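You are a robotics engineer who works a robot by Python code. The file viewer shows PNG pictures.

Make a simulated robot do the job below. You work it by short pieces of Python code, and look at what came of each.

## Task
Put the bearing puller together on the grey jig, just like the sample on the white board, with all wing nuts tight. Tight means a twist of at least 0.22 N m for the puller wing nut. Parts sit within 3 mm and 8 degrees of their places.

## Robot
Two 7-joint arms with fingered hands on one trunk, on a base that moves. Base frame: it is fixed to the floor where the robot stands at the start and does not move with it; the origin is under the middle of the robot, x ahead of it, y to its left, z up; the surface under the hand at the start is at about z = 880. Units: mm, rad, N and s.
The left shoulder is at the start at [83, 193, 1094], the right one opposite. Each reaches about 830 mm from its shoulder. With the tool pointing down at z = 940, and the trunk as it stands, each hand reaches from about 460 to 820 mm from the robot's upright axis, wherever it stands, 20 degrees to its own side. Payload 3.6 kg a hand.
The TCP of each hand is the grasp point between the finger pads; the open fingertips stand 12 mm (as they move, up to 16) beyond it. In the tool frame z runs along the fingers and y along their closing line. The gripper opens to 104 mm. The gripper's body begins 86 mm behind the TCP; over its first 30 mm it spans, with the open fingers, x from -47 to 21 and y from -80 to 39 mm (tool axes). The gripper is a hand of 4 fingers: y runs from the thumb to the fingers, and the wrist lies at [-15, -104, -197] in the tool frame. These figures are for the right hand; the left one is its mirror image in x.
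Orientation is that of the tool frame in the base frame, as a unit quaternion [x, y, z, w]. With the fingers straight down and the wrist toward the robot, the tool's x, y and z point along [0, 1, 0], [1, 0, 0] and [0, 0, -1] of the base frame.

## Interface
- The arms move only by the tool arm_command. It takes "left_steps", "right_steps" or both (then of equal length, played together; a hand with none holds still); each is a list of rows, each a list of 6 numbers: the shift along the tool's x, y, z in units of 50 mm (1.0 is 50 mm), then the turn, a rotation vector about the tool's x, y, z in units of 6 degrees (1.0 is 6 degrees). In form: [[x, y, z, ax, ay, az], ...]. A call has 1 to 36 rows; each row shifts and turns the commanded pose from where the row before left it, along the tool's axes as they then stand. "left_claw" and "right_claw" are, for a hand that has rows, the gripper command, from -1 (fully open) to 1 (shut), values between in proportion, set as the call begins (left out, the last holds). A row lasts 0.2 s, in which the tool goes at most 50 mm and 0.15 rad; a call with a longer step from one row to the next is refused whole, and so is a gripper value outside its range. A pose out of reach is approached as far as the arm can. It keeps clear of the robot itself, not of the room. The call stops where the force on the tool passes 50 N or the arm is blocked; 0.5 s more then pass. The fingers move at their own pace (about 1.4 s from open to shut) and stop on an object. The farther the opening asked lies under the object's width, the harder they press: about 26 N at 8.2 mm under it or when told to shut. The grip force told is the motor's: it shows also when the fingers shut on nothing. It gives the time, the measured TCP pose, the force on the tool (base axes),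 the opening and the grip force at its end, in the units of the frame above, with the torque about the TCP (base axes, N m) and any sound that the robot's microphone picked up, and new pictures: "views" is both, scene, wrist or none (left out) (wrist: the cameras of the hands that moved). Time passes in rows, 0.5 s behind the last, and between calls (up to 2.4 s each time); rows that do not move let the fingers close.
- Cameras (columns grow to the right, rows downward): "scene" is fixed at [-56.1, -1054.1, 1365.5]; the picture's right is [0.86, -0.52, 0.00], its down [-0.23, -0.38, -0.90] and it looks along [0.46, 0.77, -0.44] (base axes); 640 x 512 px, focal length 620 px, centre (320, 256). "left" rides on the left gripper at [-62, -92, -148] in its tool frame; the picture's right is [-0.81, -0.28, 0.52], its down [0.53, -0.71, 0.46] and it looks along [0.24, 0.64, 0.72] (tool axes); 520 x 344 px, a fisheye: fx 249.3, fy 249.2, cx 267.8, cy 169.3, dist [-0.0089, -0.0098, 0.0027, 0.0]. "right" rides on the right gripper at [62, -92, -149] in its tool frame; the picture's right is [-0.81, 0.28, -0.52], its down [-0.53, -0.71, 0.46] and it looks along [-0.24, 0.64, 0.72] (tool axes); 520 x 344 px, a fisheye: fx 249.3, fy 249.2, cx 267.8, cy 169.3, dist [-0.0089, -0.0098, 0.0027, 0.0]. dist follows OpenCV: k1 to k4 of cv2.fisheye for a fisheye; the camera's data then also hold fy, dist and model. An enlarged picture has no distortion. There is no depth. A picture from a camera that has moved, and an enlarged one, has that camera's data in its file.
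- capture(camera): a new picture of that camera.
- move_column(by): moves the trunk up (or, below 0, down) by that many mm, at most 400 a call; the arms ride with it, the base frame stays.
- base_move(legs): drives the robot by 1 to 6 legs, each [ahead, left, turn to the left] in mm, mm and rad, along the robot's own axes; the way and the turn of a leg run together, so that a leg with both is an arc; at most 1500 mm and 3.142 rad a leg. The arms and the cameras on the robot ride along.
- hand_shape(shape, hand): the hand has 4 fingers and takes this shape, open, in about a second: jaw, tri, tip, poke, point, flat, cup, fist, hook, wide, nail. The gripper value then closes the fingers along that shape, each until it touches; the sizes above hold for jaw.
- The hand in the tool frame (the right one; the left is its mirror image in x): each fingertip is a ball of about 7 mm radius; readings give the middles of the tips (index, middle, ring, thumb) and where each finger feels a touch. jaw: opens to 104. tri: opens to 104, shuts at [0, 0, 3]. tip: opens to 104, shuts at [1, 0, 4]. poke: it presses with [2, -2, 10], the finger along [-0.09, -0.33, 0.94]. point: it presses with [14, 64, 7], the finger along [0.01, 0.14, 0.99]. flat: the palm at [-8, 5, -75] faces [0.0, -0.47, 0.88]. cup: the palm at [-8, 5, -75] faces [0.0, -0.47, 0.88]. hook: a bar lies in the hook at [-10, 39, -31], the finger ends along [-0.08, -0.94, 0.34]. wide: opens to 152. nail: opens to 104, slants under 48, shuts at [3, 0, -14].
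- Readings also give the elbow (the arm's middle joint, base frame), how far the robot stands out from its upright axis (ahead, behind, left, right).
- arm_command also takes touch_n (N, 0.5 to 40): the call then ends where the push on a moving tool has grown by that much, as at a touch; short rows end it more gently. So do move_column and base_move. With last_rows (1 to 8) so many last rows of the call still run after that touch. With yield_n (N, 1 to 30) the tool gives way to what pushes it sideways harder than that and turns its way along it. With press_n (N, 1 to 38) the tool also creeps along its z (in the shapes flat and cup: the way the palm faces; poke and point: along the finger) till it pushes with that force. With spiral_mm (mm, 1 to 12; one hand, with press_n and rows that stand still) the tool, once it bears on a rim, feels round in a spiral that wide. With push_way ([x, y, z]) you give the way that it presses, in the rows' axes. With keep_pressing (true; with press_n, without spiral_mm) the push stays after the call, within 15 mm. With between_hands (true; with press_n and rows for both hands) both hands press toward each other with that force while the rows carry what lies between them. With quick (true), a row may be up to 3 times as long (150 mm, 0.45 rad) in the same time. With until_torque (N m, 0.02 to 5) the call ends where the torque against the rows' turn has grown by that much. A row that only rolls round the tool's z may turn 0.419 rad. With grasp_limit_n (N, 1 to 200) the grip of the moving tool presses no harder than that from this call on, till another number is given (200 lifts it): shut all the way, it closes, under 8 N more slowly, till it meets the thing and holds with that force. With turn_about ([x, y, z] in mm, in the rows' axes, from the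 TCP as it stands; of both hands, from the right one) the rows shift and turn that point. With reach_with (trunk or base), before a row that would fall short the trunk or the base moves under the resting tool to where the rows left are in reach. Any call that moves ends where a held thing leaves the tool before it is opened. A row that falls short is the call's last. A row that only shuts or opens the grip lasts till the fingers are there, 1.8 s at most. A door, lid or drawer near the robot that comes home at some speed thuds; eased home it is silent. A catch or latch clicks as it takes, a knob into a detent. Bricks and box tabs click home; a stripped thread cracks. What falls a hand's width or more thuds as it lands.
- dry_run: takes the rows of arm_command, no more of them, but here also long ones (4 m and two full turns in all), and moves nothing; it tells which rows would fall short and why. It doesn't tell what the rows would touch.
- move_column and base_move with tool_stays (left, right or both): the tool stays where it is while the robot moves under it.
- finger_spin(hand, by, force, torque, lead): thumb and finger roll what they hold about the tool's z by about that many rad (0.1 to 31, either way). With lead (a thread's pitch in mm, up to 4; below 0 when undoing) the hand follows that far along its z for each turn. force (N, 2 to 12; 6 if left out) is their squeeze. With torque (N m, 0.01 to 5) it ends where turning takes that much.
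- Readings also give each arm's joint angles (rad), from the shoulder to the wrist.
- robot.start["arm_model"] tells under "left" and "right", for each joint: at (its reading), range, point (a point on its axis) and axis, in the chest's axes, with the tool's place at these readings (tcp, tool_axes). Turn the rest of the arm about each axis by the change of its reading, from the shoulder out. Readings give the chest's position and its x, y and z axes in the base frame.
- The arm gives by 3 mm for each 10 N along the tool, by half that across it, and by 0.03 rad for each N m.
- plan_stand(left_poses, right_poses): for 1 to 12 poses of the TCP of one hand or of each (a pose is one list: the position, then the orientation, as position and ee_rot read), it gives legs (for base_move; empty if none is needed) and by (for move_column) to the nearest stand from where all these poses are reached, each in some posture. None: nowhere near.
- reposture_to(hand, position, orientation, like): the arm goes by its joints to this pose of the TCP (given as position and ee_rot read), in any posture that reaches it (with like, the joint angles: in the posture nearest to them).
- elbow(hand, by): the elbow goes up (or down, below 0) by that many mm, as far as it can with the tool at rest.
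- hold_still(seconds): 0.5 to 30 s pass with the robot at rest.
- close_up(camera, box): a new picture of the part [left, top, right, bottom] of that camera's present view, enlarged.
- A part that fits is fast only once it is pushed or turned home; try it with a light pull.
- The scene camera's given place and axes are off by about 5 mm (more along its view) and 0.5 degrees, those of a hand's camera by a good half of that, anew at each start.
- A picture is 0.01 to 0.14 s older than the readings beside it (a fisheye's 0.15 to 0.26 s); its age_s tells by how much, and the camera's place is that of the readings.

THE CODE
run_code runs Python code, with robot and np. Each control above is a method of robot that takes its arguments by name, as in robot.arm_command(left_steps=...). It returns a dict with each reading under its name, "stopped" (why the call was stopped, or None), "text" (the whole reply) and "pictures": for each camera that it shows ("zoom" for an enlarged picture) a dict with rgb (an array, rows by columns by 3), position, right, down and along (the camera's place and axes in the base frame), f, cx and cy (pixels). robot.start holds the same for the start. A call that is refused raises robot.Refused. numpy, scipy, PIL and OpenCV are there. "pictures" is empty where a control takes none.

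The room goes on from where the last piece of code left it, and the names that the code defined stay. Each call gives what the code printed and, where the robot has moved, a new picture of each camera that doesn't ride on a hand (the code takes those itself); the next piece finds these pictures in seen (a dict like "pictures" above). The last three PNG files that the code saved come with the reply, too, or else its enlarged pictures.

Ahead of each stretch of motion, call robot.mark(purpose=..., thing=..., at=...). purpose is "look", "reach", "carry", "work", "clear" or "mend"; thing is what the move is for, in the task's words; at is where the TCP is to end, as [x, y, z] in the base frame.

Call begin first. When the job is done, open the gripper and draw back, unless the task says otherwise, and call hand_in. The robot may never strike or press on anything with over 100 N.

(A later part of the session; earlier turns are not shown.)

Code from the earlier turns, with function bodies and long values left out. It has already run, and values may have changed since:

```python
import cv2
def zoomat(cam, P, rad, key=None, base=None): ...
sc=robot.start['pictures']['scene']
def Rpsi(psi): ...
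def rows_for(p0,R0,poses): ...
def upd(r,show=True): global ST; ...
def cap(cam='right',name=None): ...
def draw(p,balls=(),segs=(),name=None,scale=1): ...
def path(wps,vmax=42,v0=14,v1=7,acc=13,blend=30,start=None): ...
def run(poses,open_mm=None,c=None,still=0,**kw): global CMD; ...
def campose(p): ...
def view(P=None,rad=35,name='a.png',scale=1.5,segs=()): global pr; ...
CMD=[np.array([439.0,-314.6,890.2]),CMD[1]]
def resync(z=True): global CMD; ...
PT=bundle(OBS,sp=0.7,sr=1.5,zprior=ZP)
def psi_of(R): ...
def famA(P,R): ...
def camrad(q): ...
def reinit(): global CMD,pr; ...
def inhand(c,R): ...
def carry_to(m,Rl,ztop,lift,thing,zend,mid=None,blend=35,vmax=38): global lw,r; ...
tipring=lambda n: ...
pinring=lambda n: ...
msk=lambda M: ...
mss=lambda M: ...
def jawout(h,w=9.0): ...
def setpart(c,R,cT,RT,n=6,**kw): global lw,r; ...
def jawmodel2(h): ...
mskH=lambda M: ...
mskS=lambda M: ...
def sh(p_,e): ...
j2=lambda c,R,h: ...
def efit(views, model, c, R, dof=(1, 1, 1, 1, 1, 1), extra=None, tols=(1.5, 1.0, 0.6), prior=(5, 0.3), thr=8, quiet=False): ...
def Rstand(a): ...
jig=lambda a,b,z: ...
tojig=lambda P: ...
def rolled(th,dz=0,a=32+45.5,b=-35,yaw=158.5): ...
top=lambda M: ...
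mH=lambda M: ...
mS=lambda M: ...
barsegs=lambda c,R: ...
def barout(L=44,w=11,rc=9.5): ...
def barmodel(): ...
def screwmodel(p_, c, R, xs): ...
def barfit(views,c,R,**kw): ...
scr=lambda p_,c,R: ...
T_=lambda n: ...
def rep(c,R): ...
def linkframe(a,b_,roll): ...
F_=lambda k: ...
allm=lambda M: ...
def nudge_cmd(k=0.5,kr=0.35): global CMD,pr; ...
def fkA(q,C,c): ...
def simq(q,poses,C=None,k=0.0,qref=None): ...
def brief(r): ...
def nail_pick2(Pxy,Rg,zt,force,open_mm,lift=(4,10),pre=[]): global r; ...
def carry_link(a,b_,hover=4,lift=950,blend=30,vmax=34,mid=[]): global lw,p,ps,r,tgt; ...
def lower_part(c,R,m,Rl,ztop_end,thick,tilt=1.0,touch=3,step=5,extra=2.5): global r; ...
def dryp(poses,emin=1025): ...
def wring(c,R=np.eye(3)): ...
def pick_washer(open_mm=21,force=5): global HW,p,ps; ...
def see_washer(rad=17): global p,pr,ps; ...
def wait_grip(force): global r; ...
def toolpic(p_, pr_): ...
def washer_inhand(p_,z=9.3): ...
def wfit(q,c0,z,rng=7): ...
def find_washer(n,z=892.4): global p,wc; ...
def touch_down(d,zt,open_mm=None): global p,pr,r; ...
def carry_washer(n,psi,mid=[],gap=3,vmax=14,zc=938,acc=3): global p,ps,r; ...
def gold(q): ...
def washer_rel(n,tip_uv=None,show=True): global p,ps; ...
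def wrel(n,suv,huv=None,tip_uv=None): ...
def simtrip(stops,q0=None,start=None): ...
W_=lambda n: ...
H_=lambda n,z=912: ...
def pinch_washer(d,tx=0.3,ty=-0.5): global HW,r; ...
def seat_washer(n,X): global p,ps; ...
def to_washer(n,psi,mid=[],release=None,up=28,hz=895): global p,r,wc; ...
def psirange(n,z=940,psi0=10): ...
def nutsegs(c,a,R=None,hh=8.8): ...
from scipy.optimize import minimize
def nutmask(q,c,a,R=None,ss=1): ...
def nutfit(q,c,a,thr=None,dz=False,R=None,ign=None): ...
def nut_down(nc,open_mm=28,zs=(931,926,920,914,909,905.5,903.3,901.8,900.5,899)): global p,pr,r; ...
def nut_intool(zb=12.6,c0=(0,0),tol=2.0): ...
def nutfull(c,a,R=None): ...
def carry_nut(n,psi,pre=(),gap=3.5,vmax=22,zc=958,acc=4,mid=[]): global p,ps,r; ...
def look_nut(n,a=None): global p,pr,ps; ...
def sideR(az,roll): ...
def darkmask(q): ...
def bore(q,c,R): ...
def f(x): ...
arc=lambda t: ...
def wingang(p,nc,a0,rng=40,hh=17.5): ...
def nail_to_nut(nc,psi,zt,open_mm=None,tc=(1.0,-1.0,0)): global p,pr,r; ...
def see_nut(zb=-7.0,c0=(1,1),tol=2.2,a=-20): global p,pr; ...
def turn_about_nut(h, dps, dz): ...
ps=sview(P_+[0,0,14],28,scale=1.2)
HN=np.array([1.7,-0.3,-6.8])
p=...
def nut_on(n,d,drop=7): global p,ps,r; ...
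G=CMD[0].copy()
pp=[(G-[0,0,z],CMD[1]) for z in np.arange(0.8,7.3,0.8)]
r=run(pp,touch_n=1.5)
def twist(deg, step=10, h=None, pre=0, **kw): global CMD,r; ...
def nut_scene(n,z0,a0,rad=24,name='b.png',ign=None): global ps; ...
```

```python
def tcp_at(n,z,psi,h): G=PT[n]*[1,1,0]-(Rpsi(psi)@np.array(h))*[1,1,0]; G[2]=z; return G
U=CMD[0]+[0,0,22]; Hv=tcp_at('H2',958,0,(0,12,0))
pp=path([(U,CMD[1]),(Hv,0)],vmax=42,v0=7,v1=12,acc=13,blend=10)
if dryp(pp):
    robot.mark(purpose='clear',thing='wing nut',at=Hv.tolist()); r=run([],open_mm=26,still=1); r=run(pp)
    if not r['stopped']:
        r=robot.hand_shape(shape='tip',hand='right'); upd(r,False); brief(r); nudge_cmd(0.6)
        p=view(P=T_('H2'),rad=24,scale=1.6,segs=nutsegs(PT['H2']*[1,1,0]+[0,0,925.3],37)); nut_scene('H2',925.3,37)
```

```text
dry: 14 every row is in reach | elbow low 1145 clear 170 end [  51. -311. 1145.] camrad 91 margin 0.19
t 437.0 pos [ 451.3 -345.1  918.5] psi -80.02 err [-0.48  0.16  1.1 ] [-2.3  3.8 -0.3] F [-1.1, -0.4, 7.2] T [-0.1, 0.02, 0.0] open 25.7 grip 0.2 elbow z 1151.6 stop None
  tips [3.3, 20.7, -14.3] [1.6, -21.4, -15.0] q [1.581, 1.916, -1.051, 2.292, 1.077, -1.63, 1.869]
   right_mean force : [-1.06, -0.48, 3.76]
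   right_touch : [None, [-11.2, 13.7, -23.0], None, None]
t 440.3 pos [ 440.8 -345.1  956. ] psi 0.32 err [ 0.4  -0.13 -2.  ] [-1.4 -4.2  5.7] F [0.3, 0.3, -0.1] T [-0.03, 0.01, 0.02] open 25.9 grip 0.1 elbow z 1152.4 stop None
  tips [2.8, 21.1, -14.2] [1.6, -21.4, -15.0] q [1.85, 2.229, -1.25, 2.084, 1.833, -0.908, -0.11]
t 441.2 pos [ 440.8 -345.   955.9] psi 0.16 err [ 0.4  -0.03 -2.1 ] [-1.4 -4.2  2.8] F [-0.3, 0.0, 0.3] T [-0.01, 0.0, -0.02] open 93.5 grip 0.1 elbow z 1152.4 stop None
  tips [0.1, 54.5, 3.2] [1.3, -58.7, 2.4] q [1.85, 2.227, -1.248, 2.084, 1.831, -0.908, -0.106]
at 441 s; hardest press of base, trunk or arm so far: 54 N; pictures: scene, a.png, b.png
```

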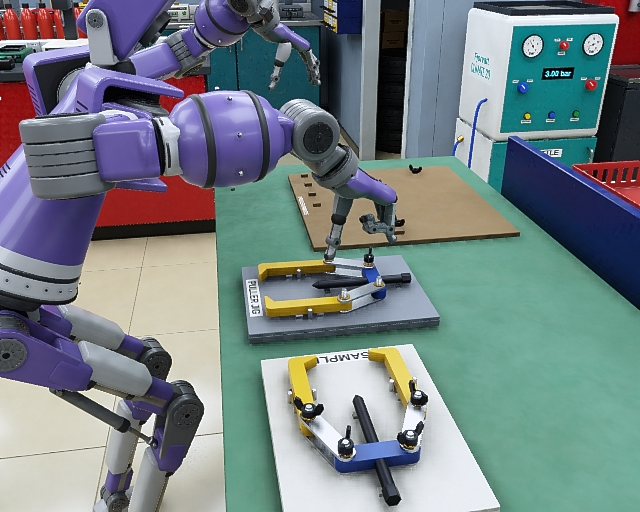

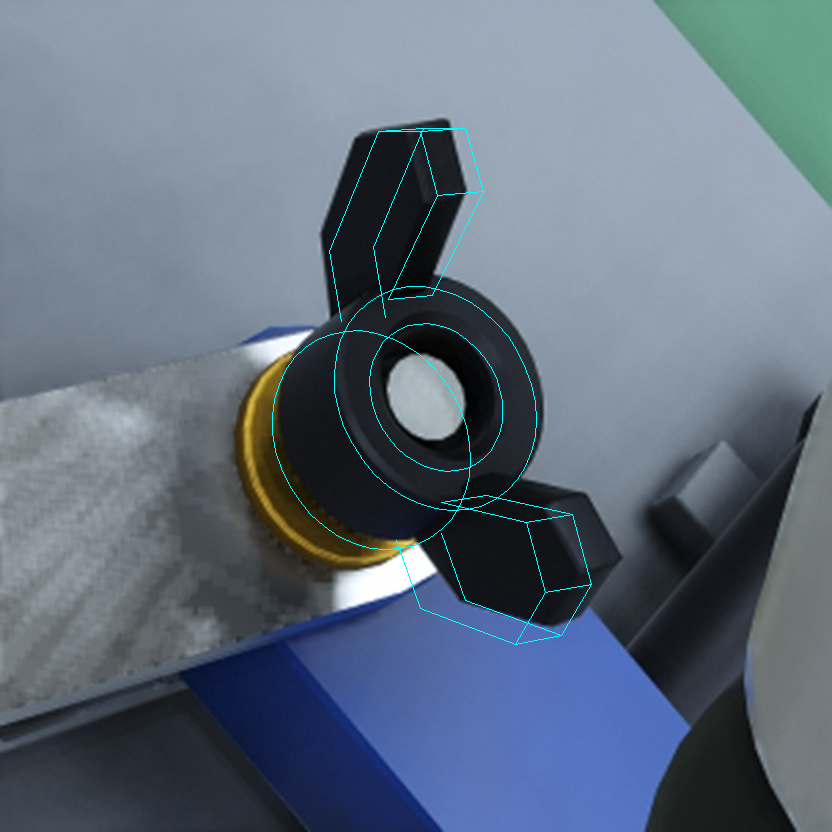

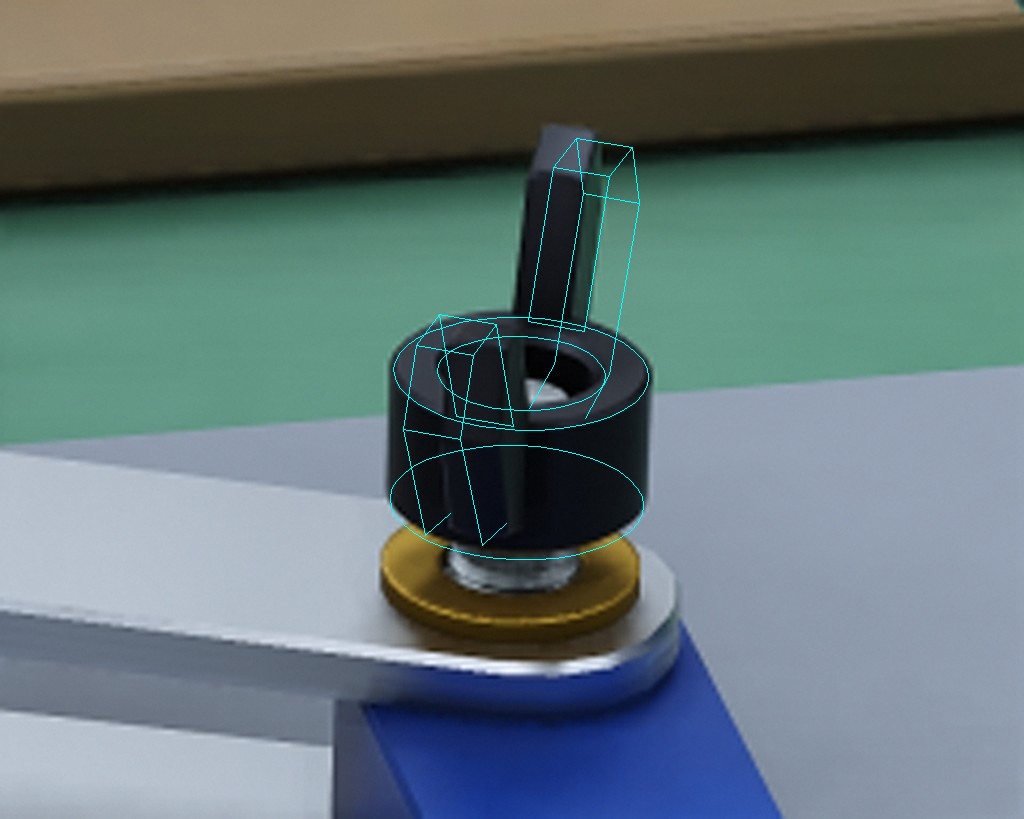

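```python
IB=np.array([-0.8,26.5,3.9]); STIR=dict(a=None,z=None)
def stir_pose(n,a,zb,psi,rho=17.0,h=12.5):
    R=Rpsi(psi); c=PT[n]*[1,1,0]+[rho*np.cos(np.radians(a)),rho*np.sin(np.radians(a)),zb+h]; return (c-R@IB,R)
def stir(n,turns,psi,pitch=1.25,per=12,rho=17.0,pre=[],**kw):
    global r
    k=int(round(turns*per)); pp=list(pre)+[stir_pose(n,STIR['a']-360*i/per,max(921.2,STIR['z']-pitch*i/per),psi,rho) for i in range(1,k+1)]
    if not dryp(pp): return
    r=run(pp,**kw)
    if r['stopped']:
        reinit(); import re; row=int(re.search(r'row (\d+)',r['stopped']).group(1))-len(pre); c=CMD[0]+CMD[1]@IB-PT[n]; a=np.degrees(np.arctan2(c[1],c[0])); nom=STIR['a']-360*row/per; a=nom+(a-nom+180)%360-180
    else: a=STIR['a']-360*k/per
    STIR['z']=max(921.2,STIR['z']-pitch*(STIR['a']-a)/360); STIR['a']=a; print('stir',STIR)
STIR.update(a=-30.,z=925.9); E=stir_pose('H2',-30,925.9,0)
pre=[(E[0]+[0,0,z],E[1]) for z in (13,11,8,4,1)]
robot.mark(purpose='work',thing='wing nut',at=E[0].tolist())
stir('H2',1.75,0,pre=pre,open_mm=38,touch_n=9)
p=view(P=T_('H2'),rad=26,scale=1.5); nut_scene('H2',STIR['z'],STIR['a']-32)
```

```text
dry: 26 every row is in reach | elbow low 1147 clear 172 end [  44. -304. 1155.] camrad 90 margin 0.24
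t 446.8 pos [ 430.8 -332.2  944.9] psi 0.16 err [-3.6  -2.75  4.79] [1.4 4.2 2.8] F [-8.9, 2.4, 3.9] T [0.0, -0.01, -0.01] open 34.5 grip 0.1 elbow z 1154.8 stop stopped in row 16 (right hand): the force on the tool changed by as much as was asked; the commanded pose now lies on the row's line, as far along as the tool got
  tips [-0.2, 21.6, 3.9] [-0.6, -26.6, 3.2] q [1.845, 2.258, -1.288, 2.15, 1.801, -0.869, -0.072]
   right_touch : [[-4.6, 24.4, 9.8], None, None, None]
reinit [ 430.8 -332.2  944.9] [ 430.19 -331.32  944.12] 0.20488752325402323 [ 0.   -0.01 -1.  ]
stir {'a': np.float64(-290.0961699261344), 'z': np.float64(924.9968882988676)}
at 448 s; hardest press of base, trunk or arm so far: 54 N; pictures: scene, a.png, b.png
```

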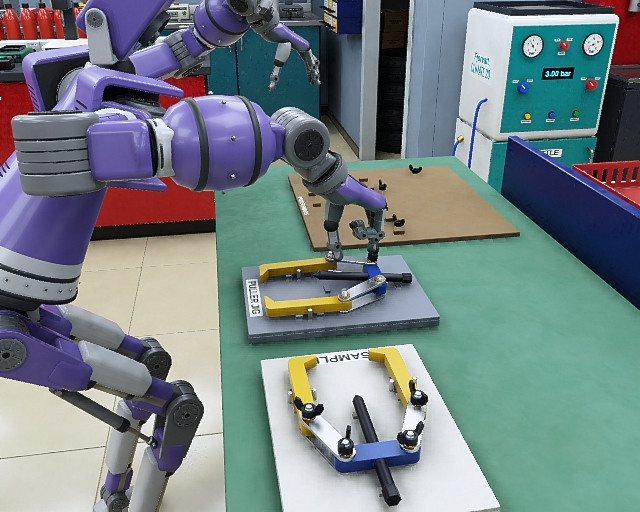

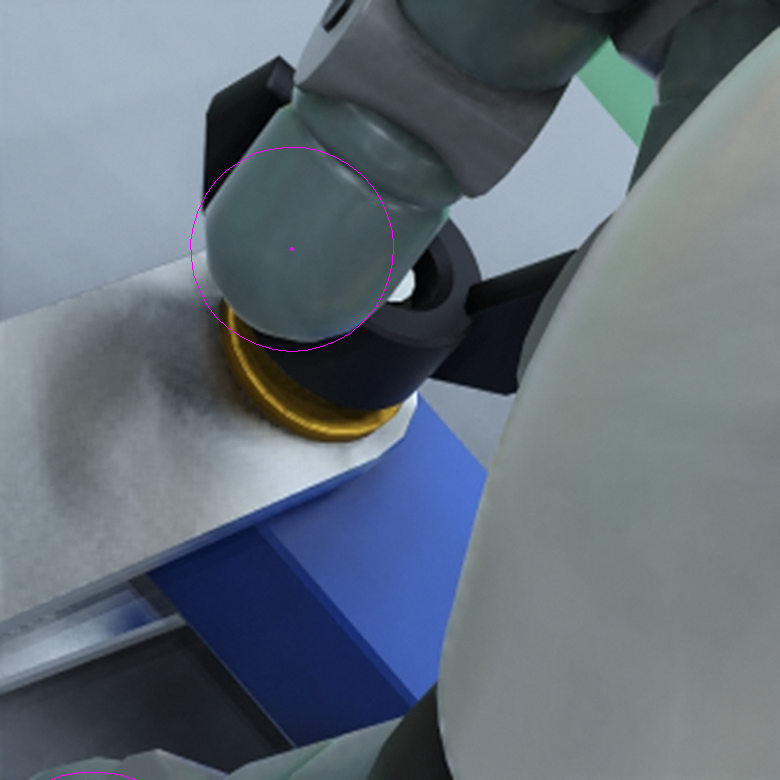

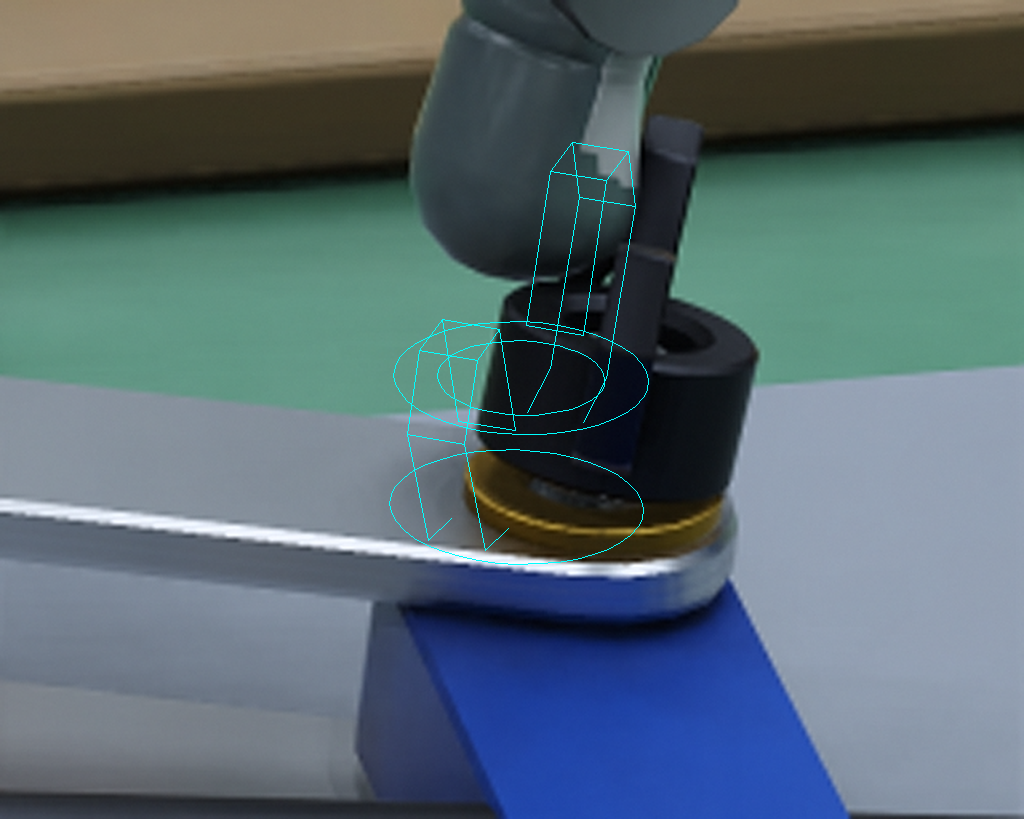

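```python
cj=jig(20,-60,905)
ps=zoomat('scene',cj,150,base=sc); draw(ps,(),[tipring(n) for n in ('H1','H2','H3','H4')],name='b.png',scale=1.9)
ps2=zoomat('scene',(PT['H2']+PT['H3'])/2+[0,0,20],60,base=sc); draw(ps2,(),[tipring(n) for n in ('H1','H2','H3','H4')],name='c.png',scale=1.9)
pr=cap('right','a.png')
```

```text
at 448 s; hardest press of base, trunk or arm so far: 54 N; pictures: b.png, c.png, a.png
```

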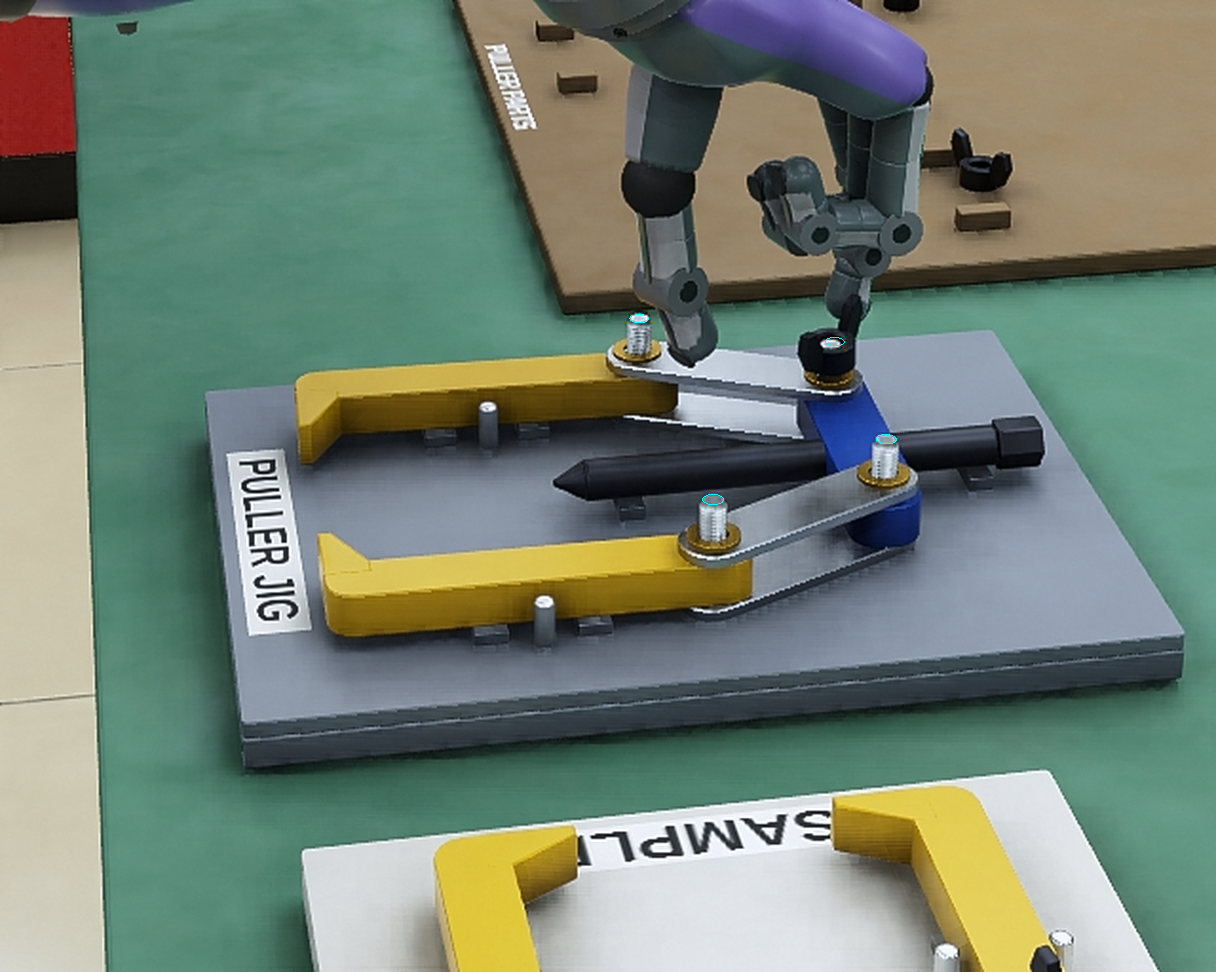

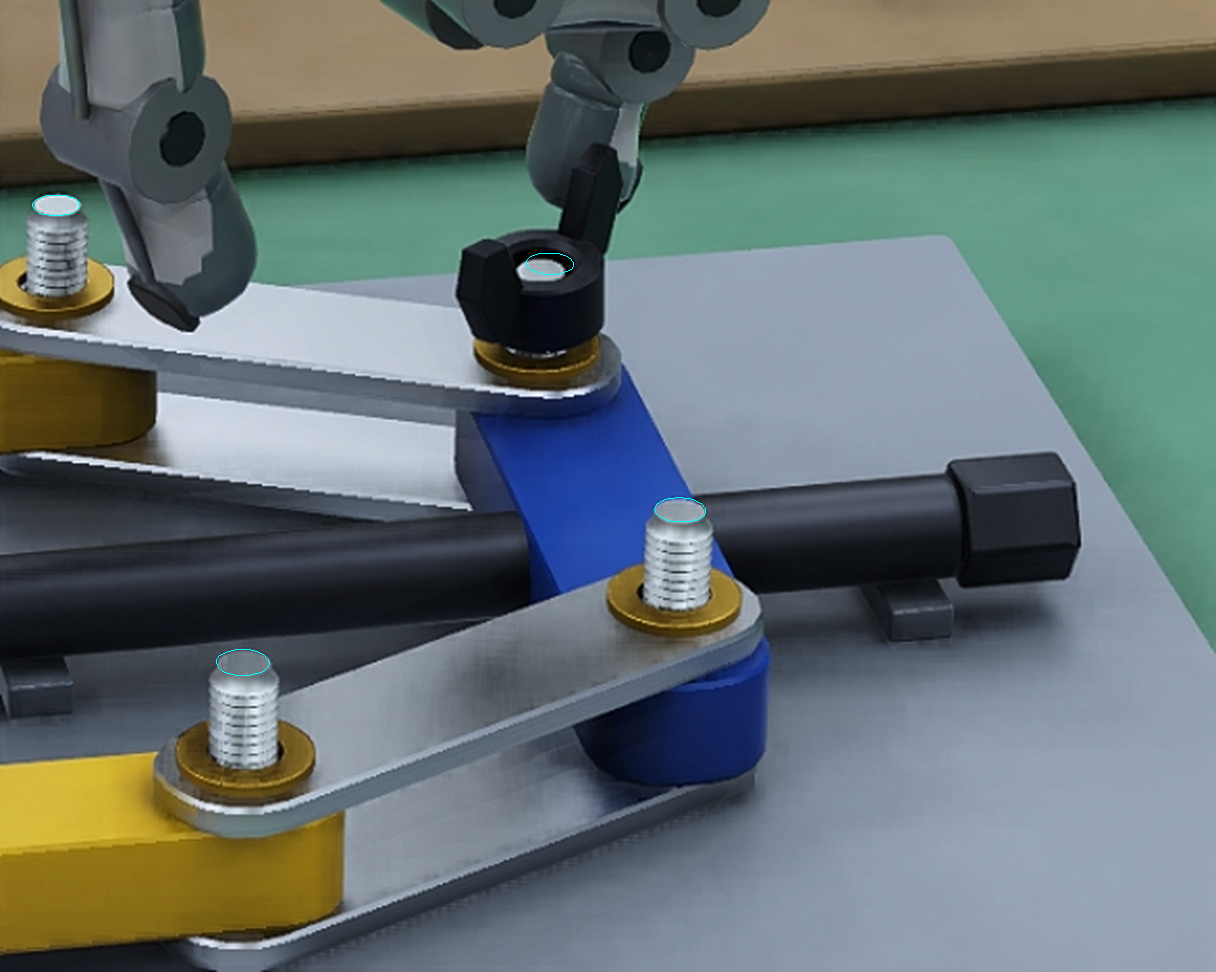

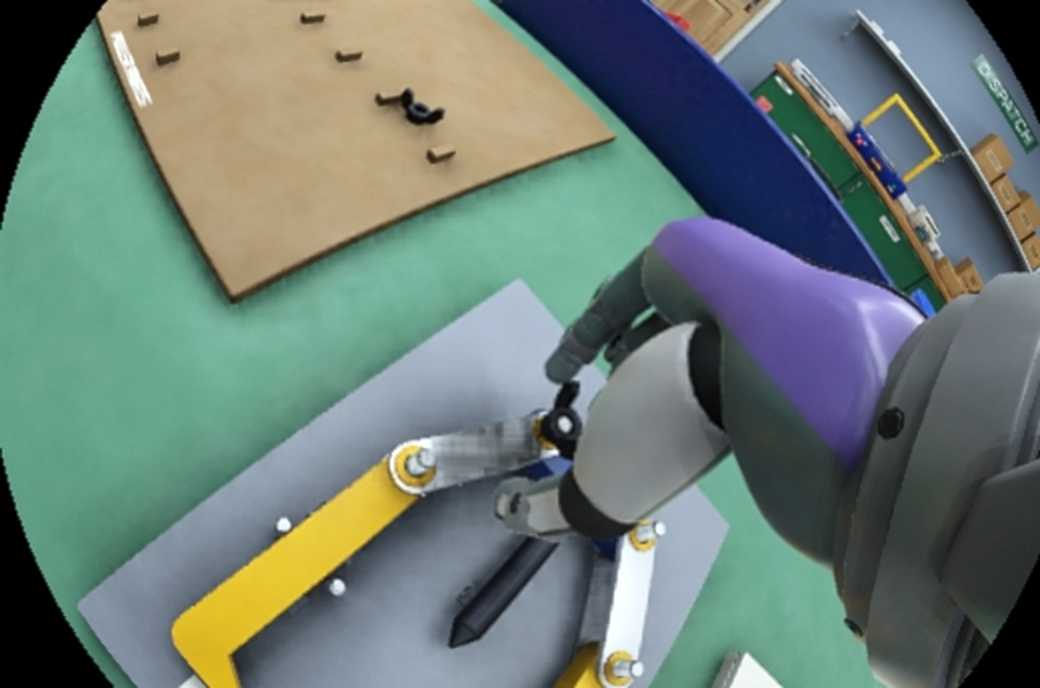

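```python
def nut_state(n,z0,a0,show=True,name='b.png',thr=50):
    global ps
    ps=zoomat('scene',PT[n]*[1,1,0]+[0,0,932],24,base=sc); g=ps['rgb'].astype(np.float32)
    D=cv2.GaussianBlur(((g.max(2)<thr+25)&(g[...,2]>=g[...,0]-2)&(g[...,2]<g[...,0]+22)&(g[...,1]<g[...,2]+4)).astype(np.float32),(0,0),1.5)
    rt=np.array([0.81,-0.59,0]); B=PT[n]*[1,1,0]
    f=lambda x:-(nutmask(ps,B+rt*x[0]+[0,0,x[1]],x[2]*5)*(2*D-1)).sum()
    x=np.array([0,z0,a0/5.])
    for st in (1.5,0.4): x=minimize(f,x,method='Nelder-Mead',options=dict(initial_simplex=np.vstack([x,x+np.eye(3)*st]),xatol=0.01,fatol=0.5)).x
    c=B+rt*x[0]+[0,0,x[1]]; print(n,'side %.2f base z %.2f wings %.1f'%(x[0],x[1],x[2]*5))
    if show: draw(ps,(),nutsegs(c,x[2]*5)+wring(B+[0,0,921.2])[:1]+[tipring(n)],name=name,scale=1.6)
    return x[1],x[2]*5
zb,wa=nut_state('H2',923.8,33)
reinit(); p=view(P=T_('H2'),rad=26,scale=1.6,segs=nutsegs(PT['H2']*[1,1,0]+[0,0,zb],wa)+[tipring('H2')])
```

```text
H2 side -1.22 base z 923.70 wings 25.0
reinit [ 430.8 -332.2  944.9] [ 433.99 -332.23  941.11] 0.18805836065991946 [ 0. -0. -1.]
at 448 s; hardest press of base, trunk or arm so far: 54 N; pictures: b.png, a.png
```

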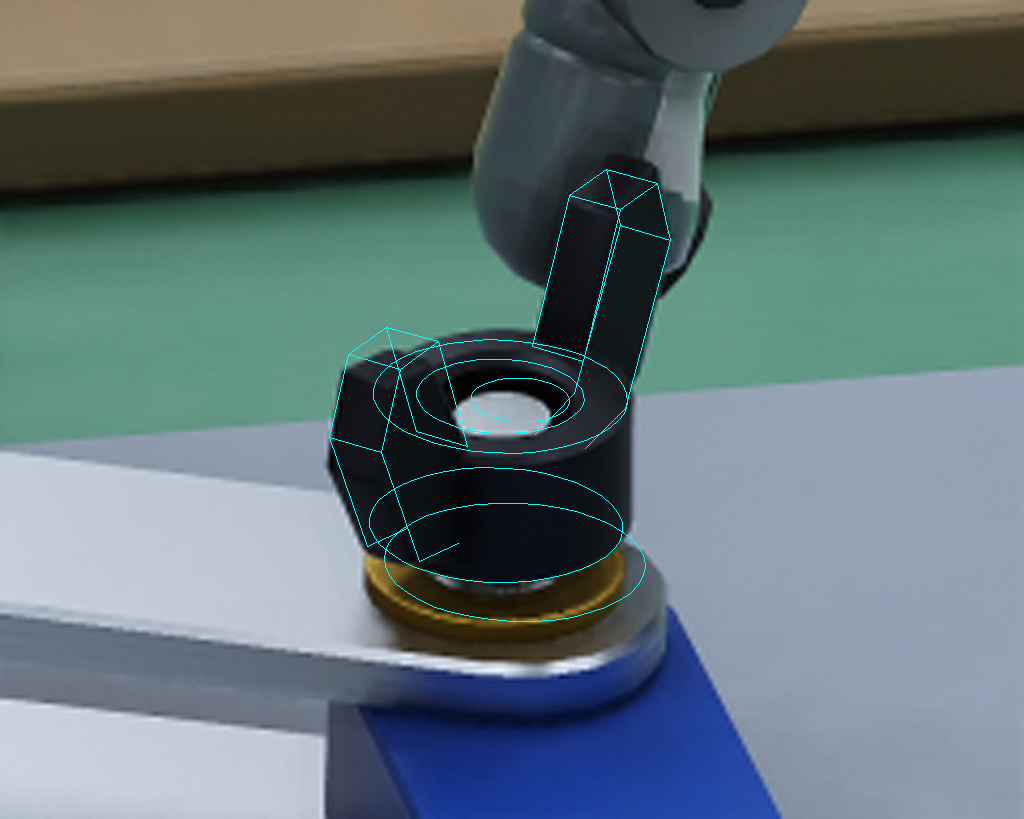

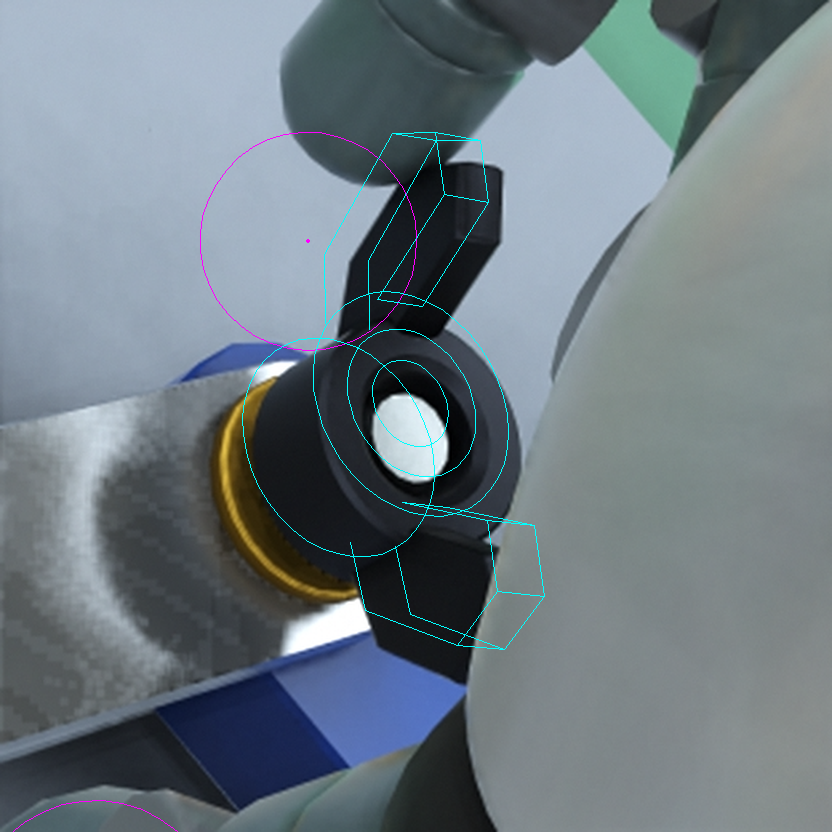

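```python
Ps=[campose(cap('right')) for i in range(2)]; CMD=[Ps[-1][0].copy(),Rpsi(psi_of(Ps[-1][1]))@np.eye(3)]; CMD[1]=Ps[-1][1].copy(); print(CMD[0],psi_of(CMD[1]))
HT=np.array([-0.5,-0.5,0])
G=tcp_at('H2',933.8,62,HT); p0=CMD[0].copy(); s0=p0+[-2.5,2.5,0]
pp=[(p0+[-1.5,1.5,0],CMD[1])]+[(np.append((s0+(G-s0)*f)[:2],z),Rpsi(62*f)) for f,z in ((0.06,941),(0.2,941),(0.38,940),(0.56,938.5),(0.74,936.5),(0.9,934.7),(1,933.8))]
ok=dryp(pp)
print(dryp(pp+[(tcp_at('H2',933.8,a,HT),Rpsi(a)) for a in np.arange(52,-125,-10)]))
if ok:
    robot.mark(purpose='mend',thing='wing nut',at=G.tolist())
    r=run(pp,open_mm=41,still=1); print(r['text'].split('allow')[1][:60]); nudge_cmd(0.6)
    zb,wa=nut_state('H2',923.8,25); p=view(P=T_('H2'),rad=30,scale=1.6,segs=nutsegs(PT['H2']*[1,1,0]+[0,0,zb],wa)+[tipring('H2')])
```

```text
[ 433.99 -332.23  941.11] 0.21383855251382616
dry: 8 every row is in reach | elbow low 1107 clear 132 end [ 144. -348. 1108.] camrad 52 margin 0.31
dry: 26 every row is in reach | elbow low 1107 clear 84 end [ 219. -351. 1109.] camrad 86 margin -0.14
True
Traceback (most recent call last):
  File "code240", line 9, in <module>
    r=run(pp,open_mm=41,still=1); print(r['text'].split('allow')[1][:60]); nudge_cmd(0.6)
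  File "code24", line 36, in run
    r=robot.arm_command(right_steps=rows,**kw); upd(r,False)
Refused: row 3 steps farther than a row can; nothing moved
at 448 s; hardest press of base, trunk or arm so far: 54 N; pictures: scene
```

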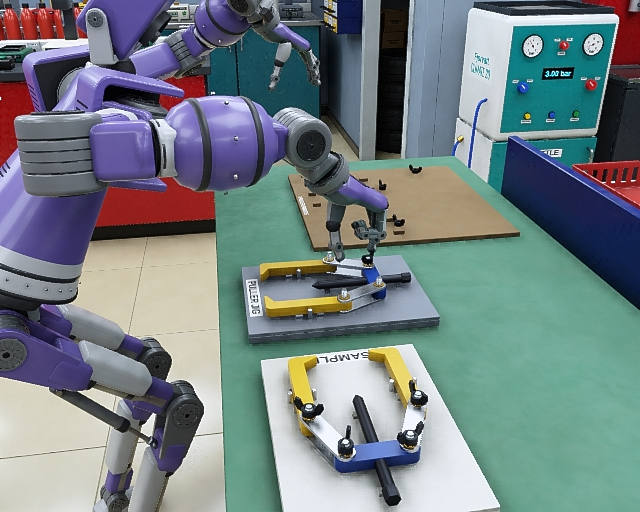

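```python
fs=[0.06,0.19,0.32,0.45,0.58,0.71,0.84,0.95,1]
pp=[(p0+[-1.5,1.5,0],CMD[1])]+[(np.append((s0+(G-s0)*f)[:2],np.interp(f,[0.25,1],[941,933.8])),Rpsi(62*f)) for f in fs]
if dryp(pp):
    robot.mark(purpose='mend',thing='wing nut',at=G.tolist())
    r=run(pp,open_mm=41,still=1); print(r['text'].split('allow')[1][:60]); nudge_cmd(0.6)
    zb,wa=nut_state('H2',923.8,25); p=view(P=T_('H2'),rad=30,scale=1.6,segs=nutsegs(PT['H2']*[1,1,0]+[0,0,zb],wa)+[tipring('H2')])
```

```text
dry: 10 every row is in reach | elbow low 1107 clear 132 end [ 144. -348. 1108.] camrad 52 margin 0.31
t 450.8 pos [ 452.3 -345.   935.3] psi 61.87 err [ 0.11 -0.71  1.5 ] [ 2.4  1.5 -2.2] F [0.1, 0.3, -0.8] T [0.0, 0.02, -0.01] open 41.6 grip 0.1 elbow z 1109.9 stop None
  tips [-0.2, 27.2, 3.9] [-0.4, -28.2, 3.1] q [1.997, 1.878, -1.356, 1.595, 2.244, -1.482, -1.326]
 a turn about the tool's z of: [2.967, -0.873]
trunk travel 
H2 side -1.21 base z 925.49 wings 30.3
at 451 s; hardest press of base, trunk or arm so far: 54 N; pictures: scene, b.png, a.png
```

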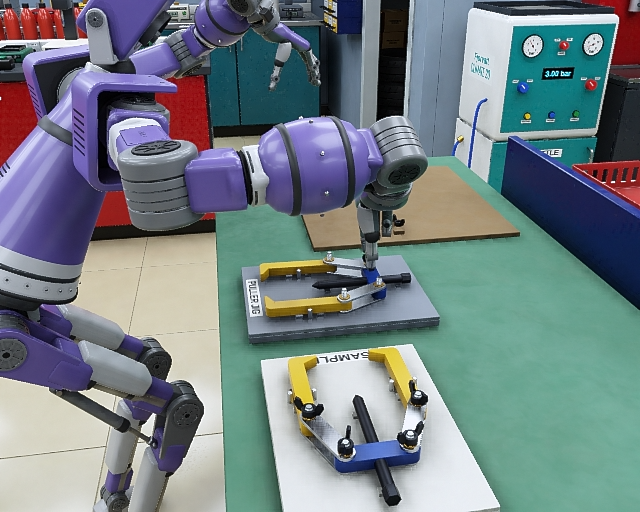

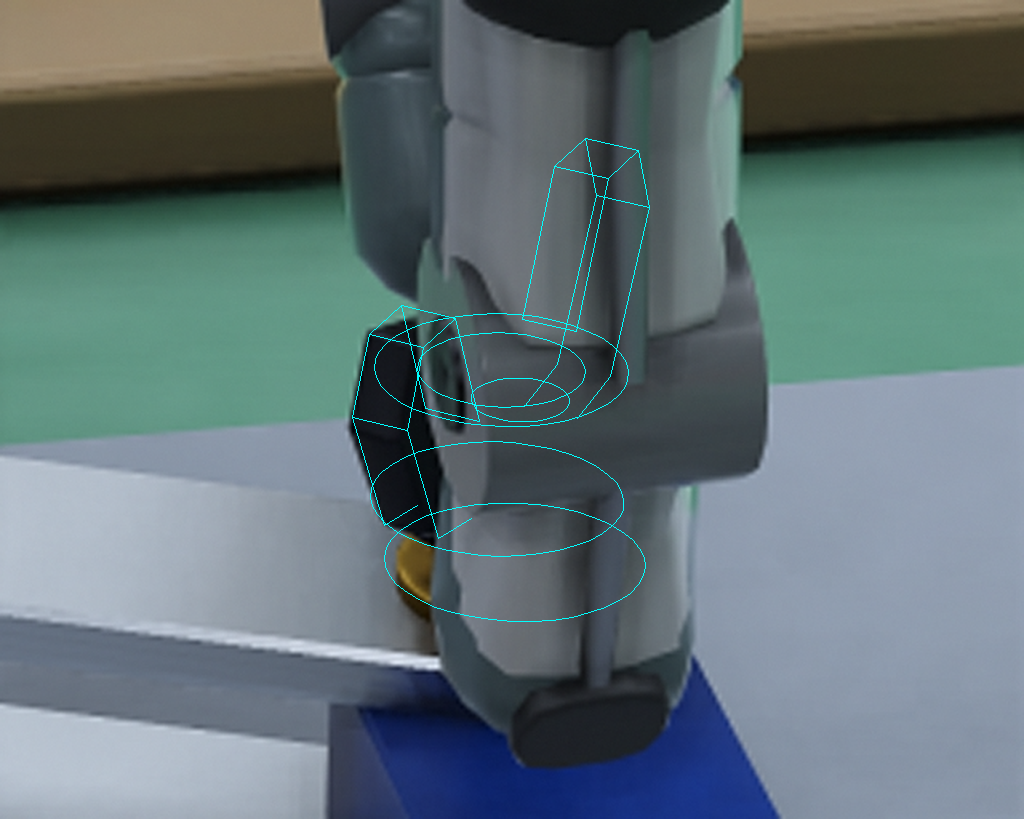

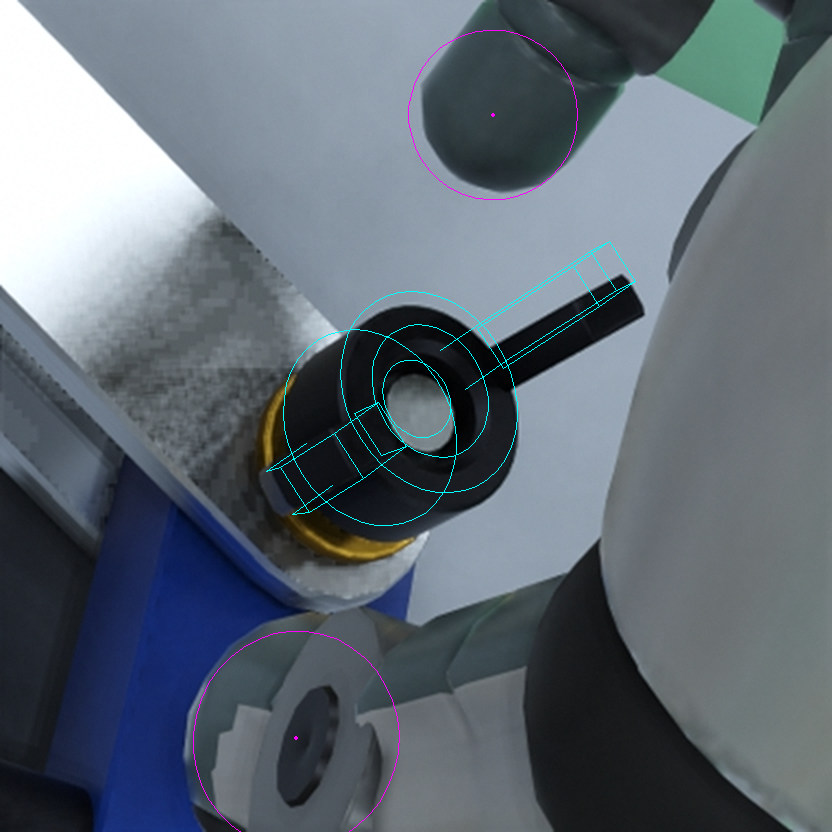

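```python
robot.mark(purpose='work',thing='wing nut',at=CMD[0].tolist())
twist(165,step=12,h=HT,pre=2,right_claw=1,grasp_limit_n=8,press_n=2,until_torque=0.25)
zb,wa=nut_state('H2',923.4,40); p=view(P=T_('H2'),rad=26,scale=1.6,segs=nutsegs(PT['H2']*[1,1,0]+[0,0,923.3],psi_of(CMD[1])-37)+[tipring('H2')])
```

```text
dry: 15 every row is in reach | elbow low 1112 clear 107 end [ 194. -351. 1132.] camrad 76 margin 0.04
t 456.7 pos [ 454.3 -344.5  934.6] psi -103.21 err [ 1.68  1.22 -0.11] [ 0.9  3.  -3.2] F [-0.2, 1.2, 2.2] T [-0.01, 0.02, 0.06] open 9.8 grip 8.1 elbow z 1148.7 stop None
  tips [0.7, 12.4, 4.4] [-1.4, -12.9, 2.5] q [1.288, 1.792, -0.7, 2.169, 1.22, -1.913, 2.215]
   right_touch : [[0.5, 7.6, 4.5], None, None, [1.3, -7.2, 2.6]]
H2 side -3.20 base z 929.99 wings 31.8
at 457 s; hardest press of base, trunk or arm so far: 54 N; pictures: scene, b.png, a.png
```

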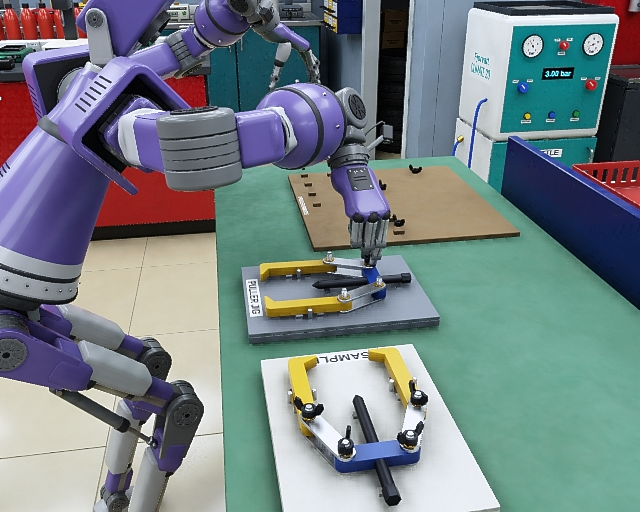

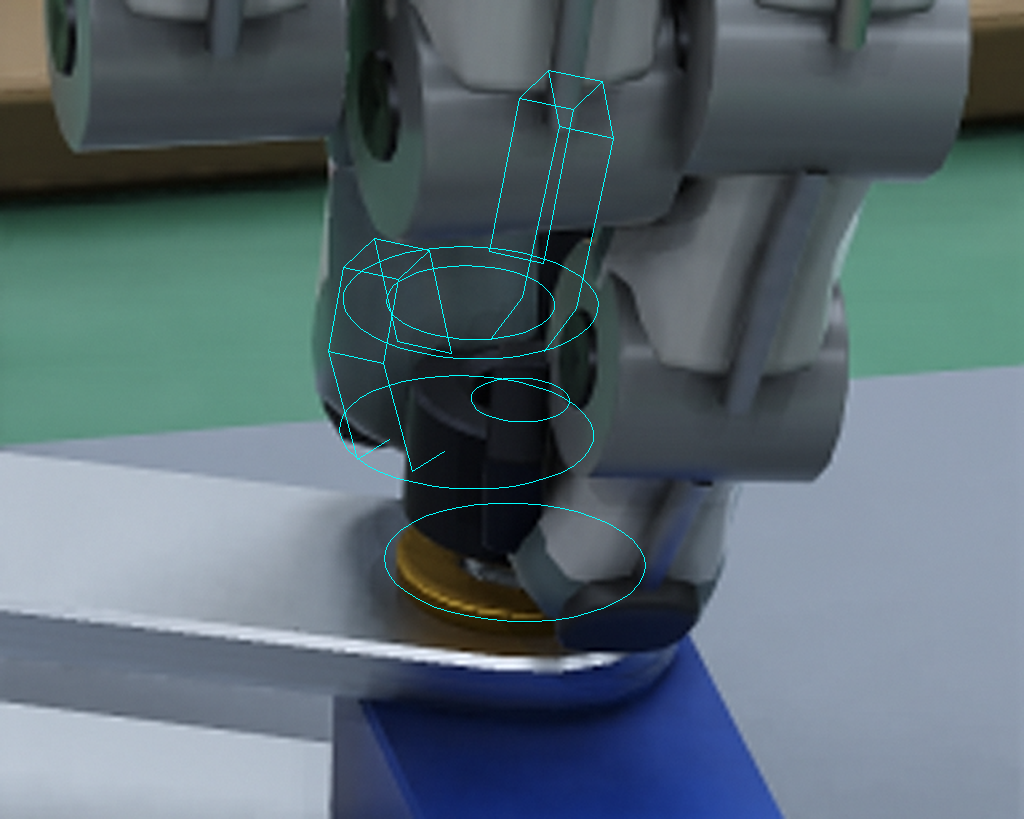

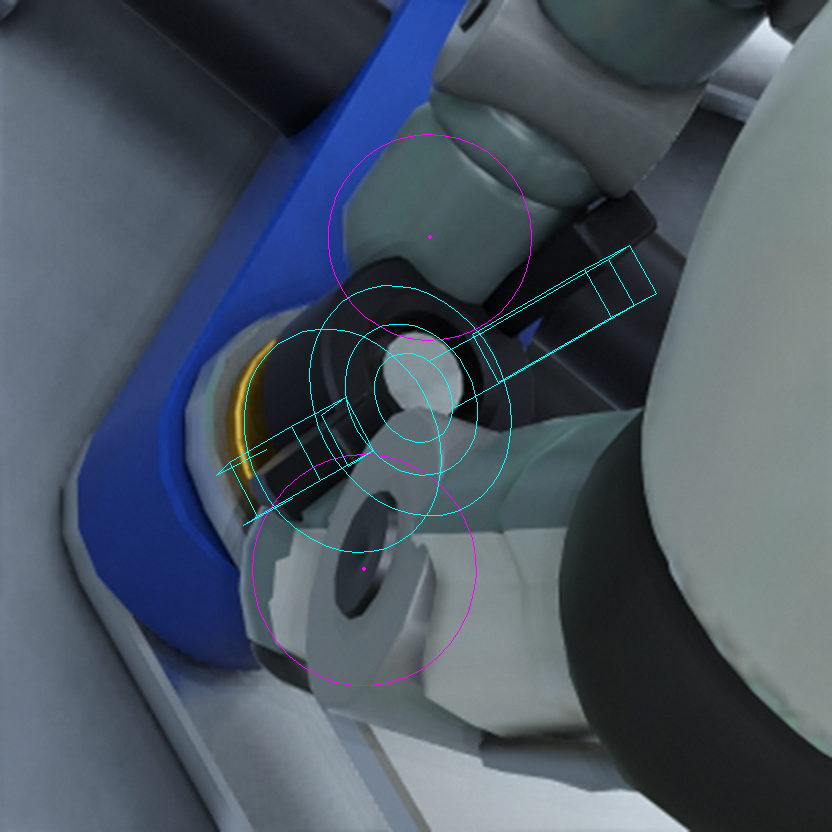

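```python
print(r['text'].split('allow')[1][:60])
for e in (15,20,25,30,40):
    pp=turn_about_nut(HT,-np.linspace(e/4,e,4),np.zeros(4)); print(e,robot.dry_run(right_steps=rows_for(CMD[0],CMD[1],pp))['text'][:300])
for e in (65,72,80,90):
    pp=turn_about_nut(HT,np.linspace(10,e+103,18),np.zeros(18)); print(e,robot.dry_run(right_steps=rows_for(CMD[0],CMD[1],pp))['text'][:300])
for ps_ in (62,70,78):
    o=famA(tcp_at('H2',934,ps_,HT),ps_); print(ps_,[(int(x[2][2]),int(camrad(x[1])),round(x[0],2)) for x in o])
print(camrad(np.array([1.997,1.878,-1.356,1.595,2.244,-1.482,-1.326])))
```

```text
a turn about the tool's z of: [1.745, -3.665]
trunk travel 
15 every row is in reach
right fingertips at the last pose, as now bent (base frame): [[449.0, -356.0, 929.0], [448.0, -339.0, 992.0], [433.0, -330.0, 998.0], [459.0, -333.0, 930.0]]
20 every row is in reach
right fingertips at the last pose, as now bent (base frame): [[448.0, -356.0, 929.0], [448.0, -338.0, 992.0], [435.0, -328.0, 998.0], [460.0, -334.0, 930.0]]
25 every row is in reach
right fingertips at the last pose, as now bent (base frame): [[446.0, -355.0, 929.0], [449.0, -338.0, 992.0], [436.0, -327.0, 998.0], [460.0, -335.0, 930.0]]
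30 every row is in reach
right fingertips at the last pose, as now bent (base frame): [[445.0, -355.0, 929.0], [449.0, -338.0, 992.0], [437.0, -325.0, 998.0], [461.0, -335.0, 930.0]]
40 every row is in reach
right fingertips at the last pose, as now bent (base frame): [[444.0, -353.0, 929.0], [451.0, -337.0, 992.0], [441.0, -323.0, 998.0], [463.0, -337.0, 930.0]]
65 every row is in reach
right fingertips at the last pose, as now bent (base frame): [[457.0, -332.0, 929.0], [459.0, -350.0, 992.0], [474.0, -358.0, 997.0], [448.0, -356.0, 930.0]]
72 every row is in reach
right fingertips at the last pose, as now bent (base frame): [[455.0, -332.0, 929.0], [460.0, -349.0, 992.0], [475.0, -355.0, 997.0], [450.0, -356.0, 930.0]]
80 every row is in reach
right fingertips at the last pose, as now bent (base frame): [[454.0, -332.0, 929.0], [460.0, -348.0, 992.0], [477.0, -352.0, 997.0], [451.0, -357.0, 930.0]]
90 every row is in reach
right fingertips at the last pose, as now bent (base frame): [[452.0, -332.0, 929.0], [461.0, -347.0, 992.0], [478.0, -348.0, 997.0], [453.0, -357.0, 930.0]]
62 [(1048, 38, np.float64(0.22)), (1074, 44, np.float64(0.42)), (1101, 51, np.float64(0.5)), (1128, 57, np.float64(0.55)), (1155, 62, np.float64(0.45)), (1181, 67, np.float64(0.33)), (1205, 72, np.float64(0.21)), (1228, 76, np.float64(0.08))]
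70 [(1050, 30, np.float64(0.14)), (1075, 37, np.float64(0.34)), (1101, 45, np.float64(0.42)), (1128, 52, np.float64(0.5)), (1154, 58, np.float64(0.44)), (1179, 64, np.float64(0.33)), (1203, 69, np.float64(0.21)), (1225, 74, np.float64(0.09))]
78 [(1053, 25, np.float64(0.05)), (1077, 33, np.float64(0.26)), (1102, 41, np.float64(0.34)), (1128, 49, np.float64(0.41)), (1153, 56, np.float64(0.44)), (1177, 62, np.float64(0.34)), (1200, 68, np.float64(0.23)), (1222, 73, np.float64(0.11)), (1241, 77, np.float64(-0.01))]
52.591581948853815
at 457 s; hardest press of base, trunk or arm so far: 54 N; pictures: scene
```

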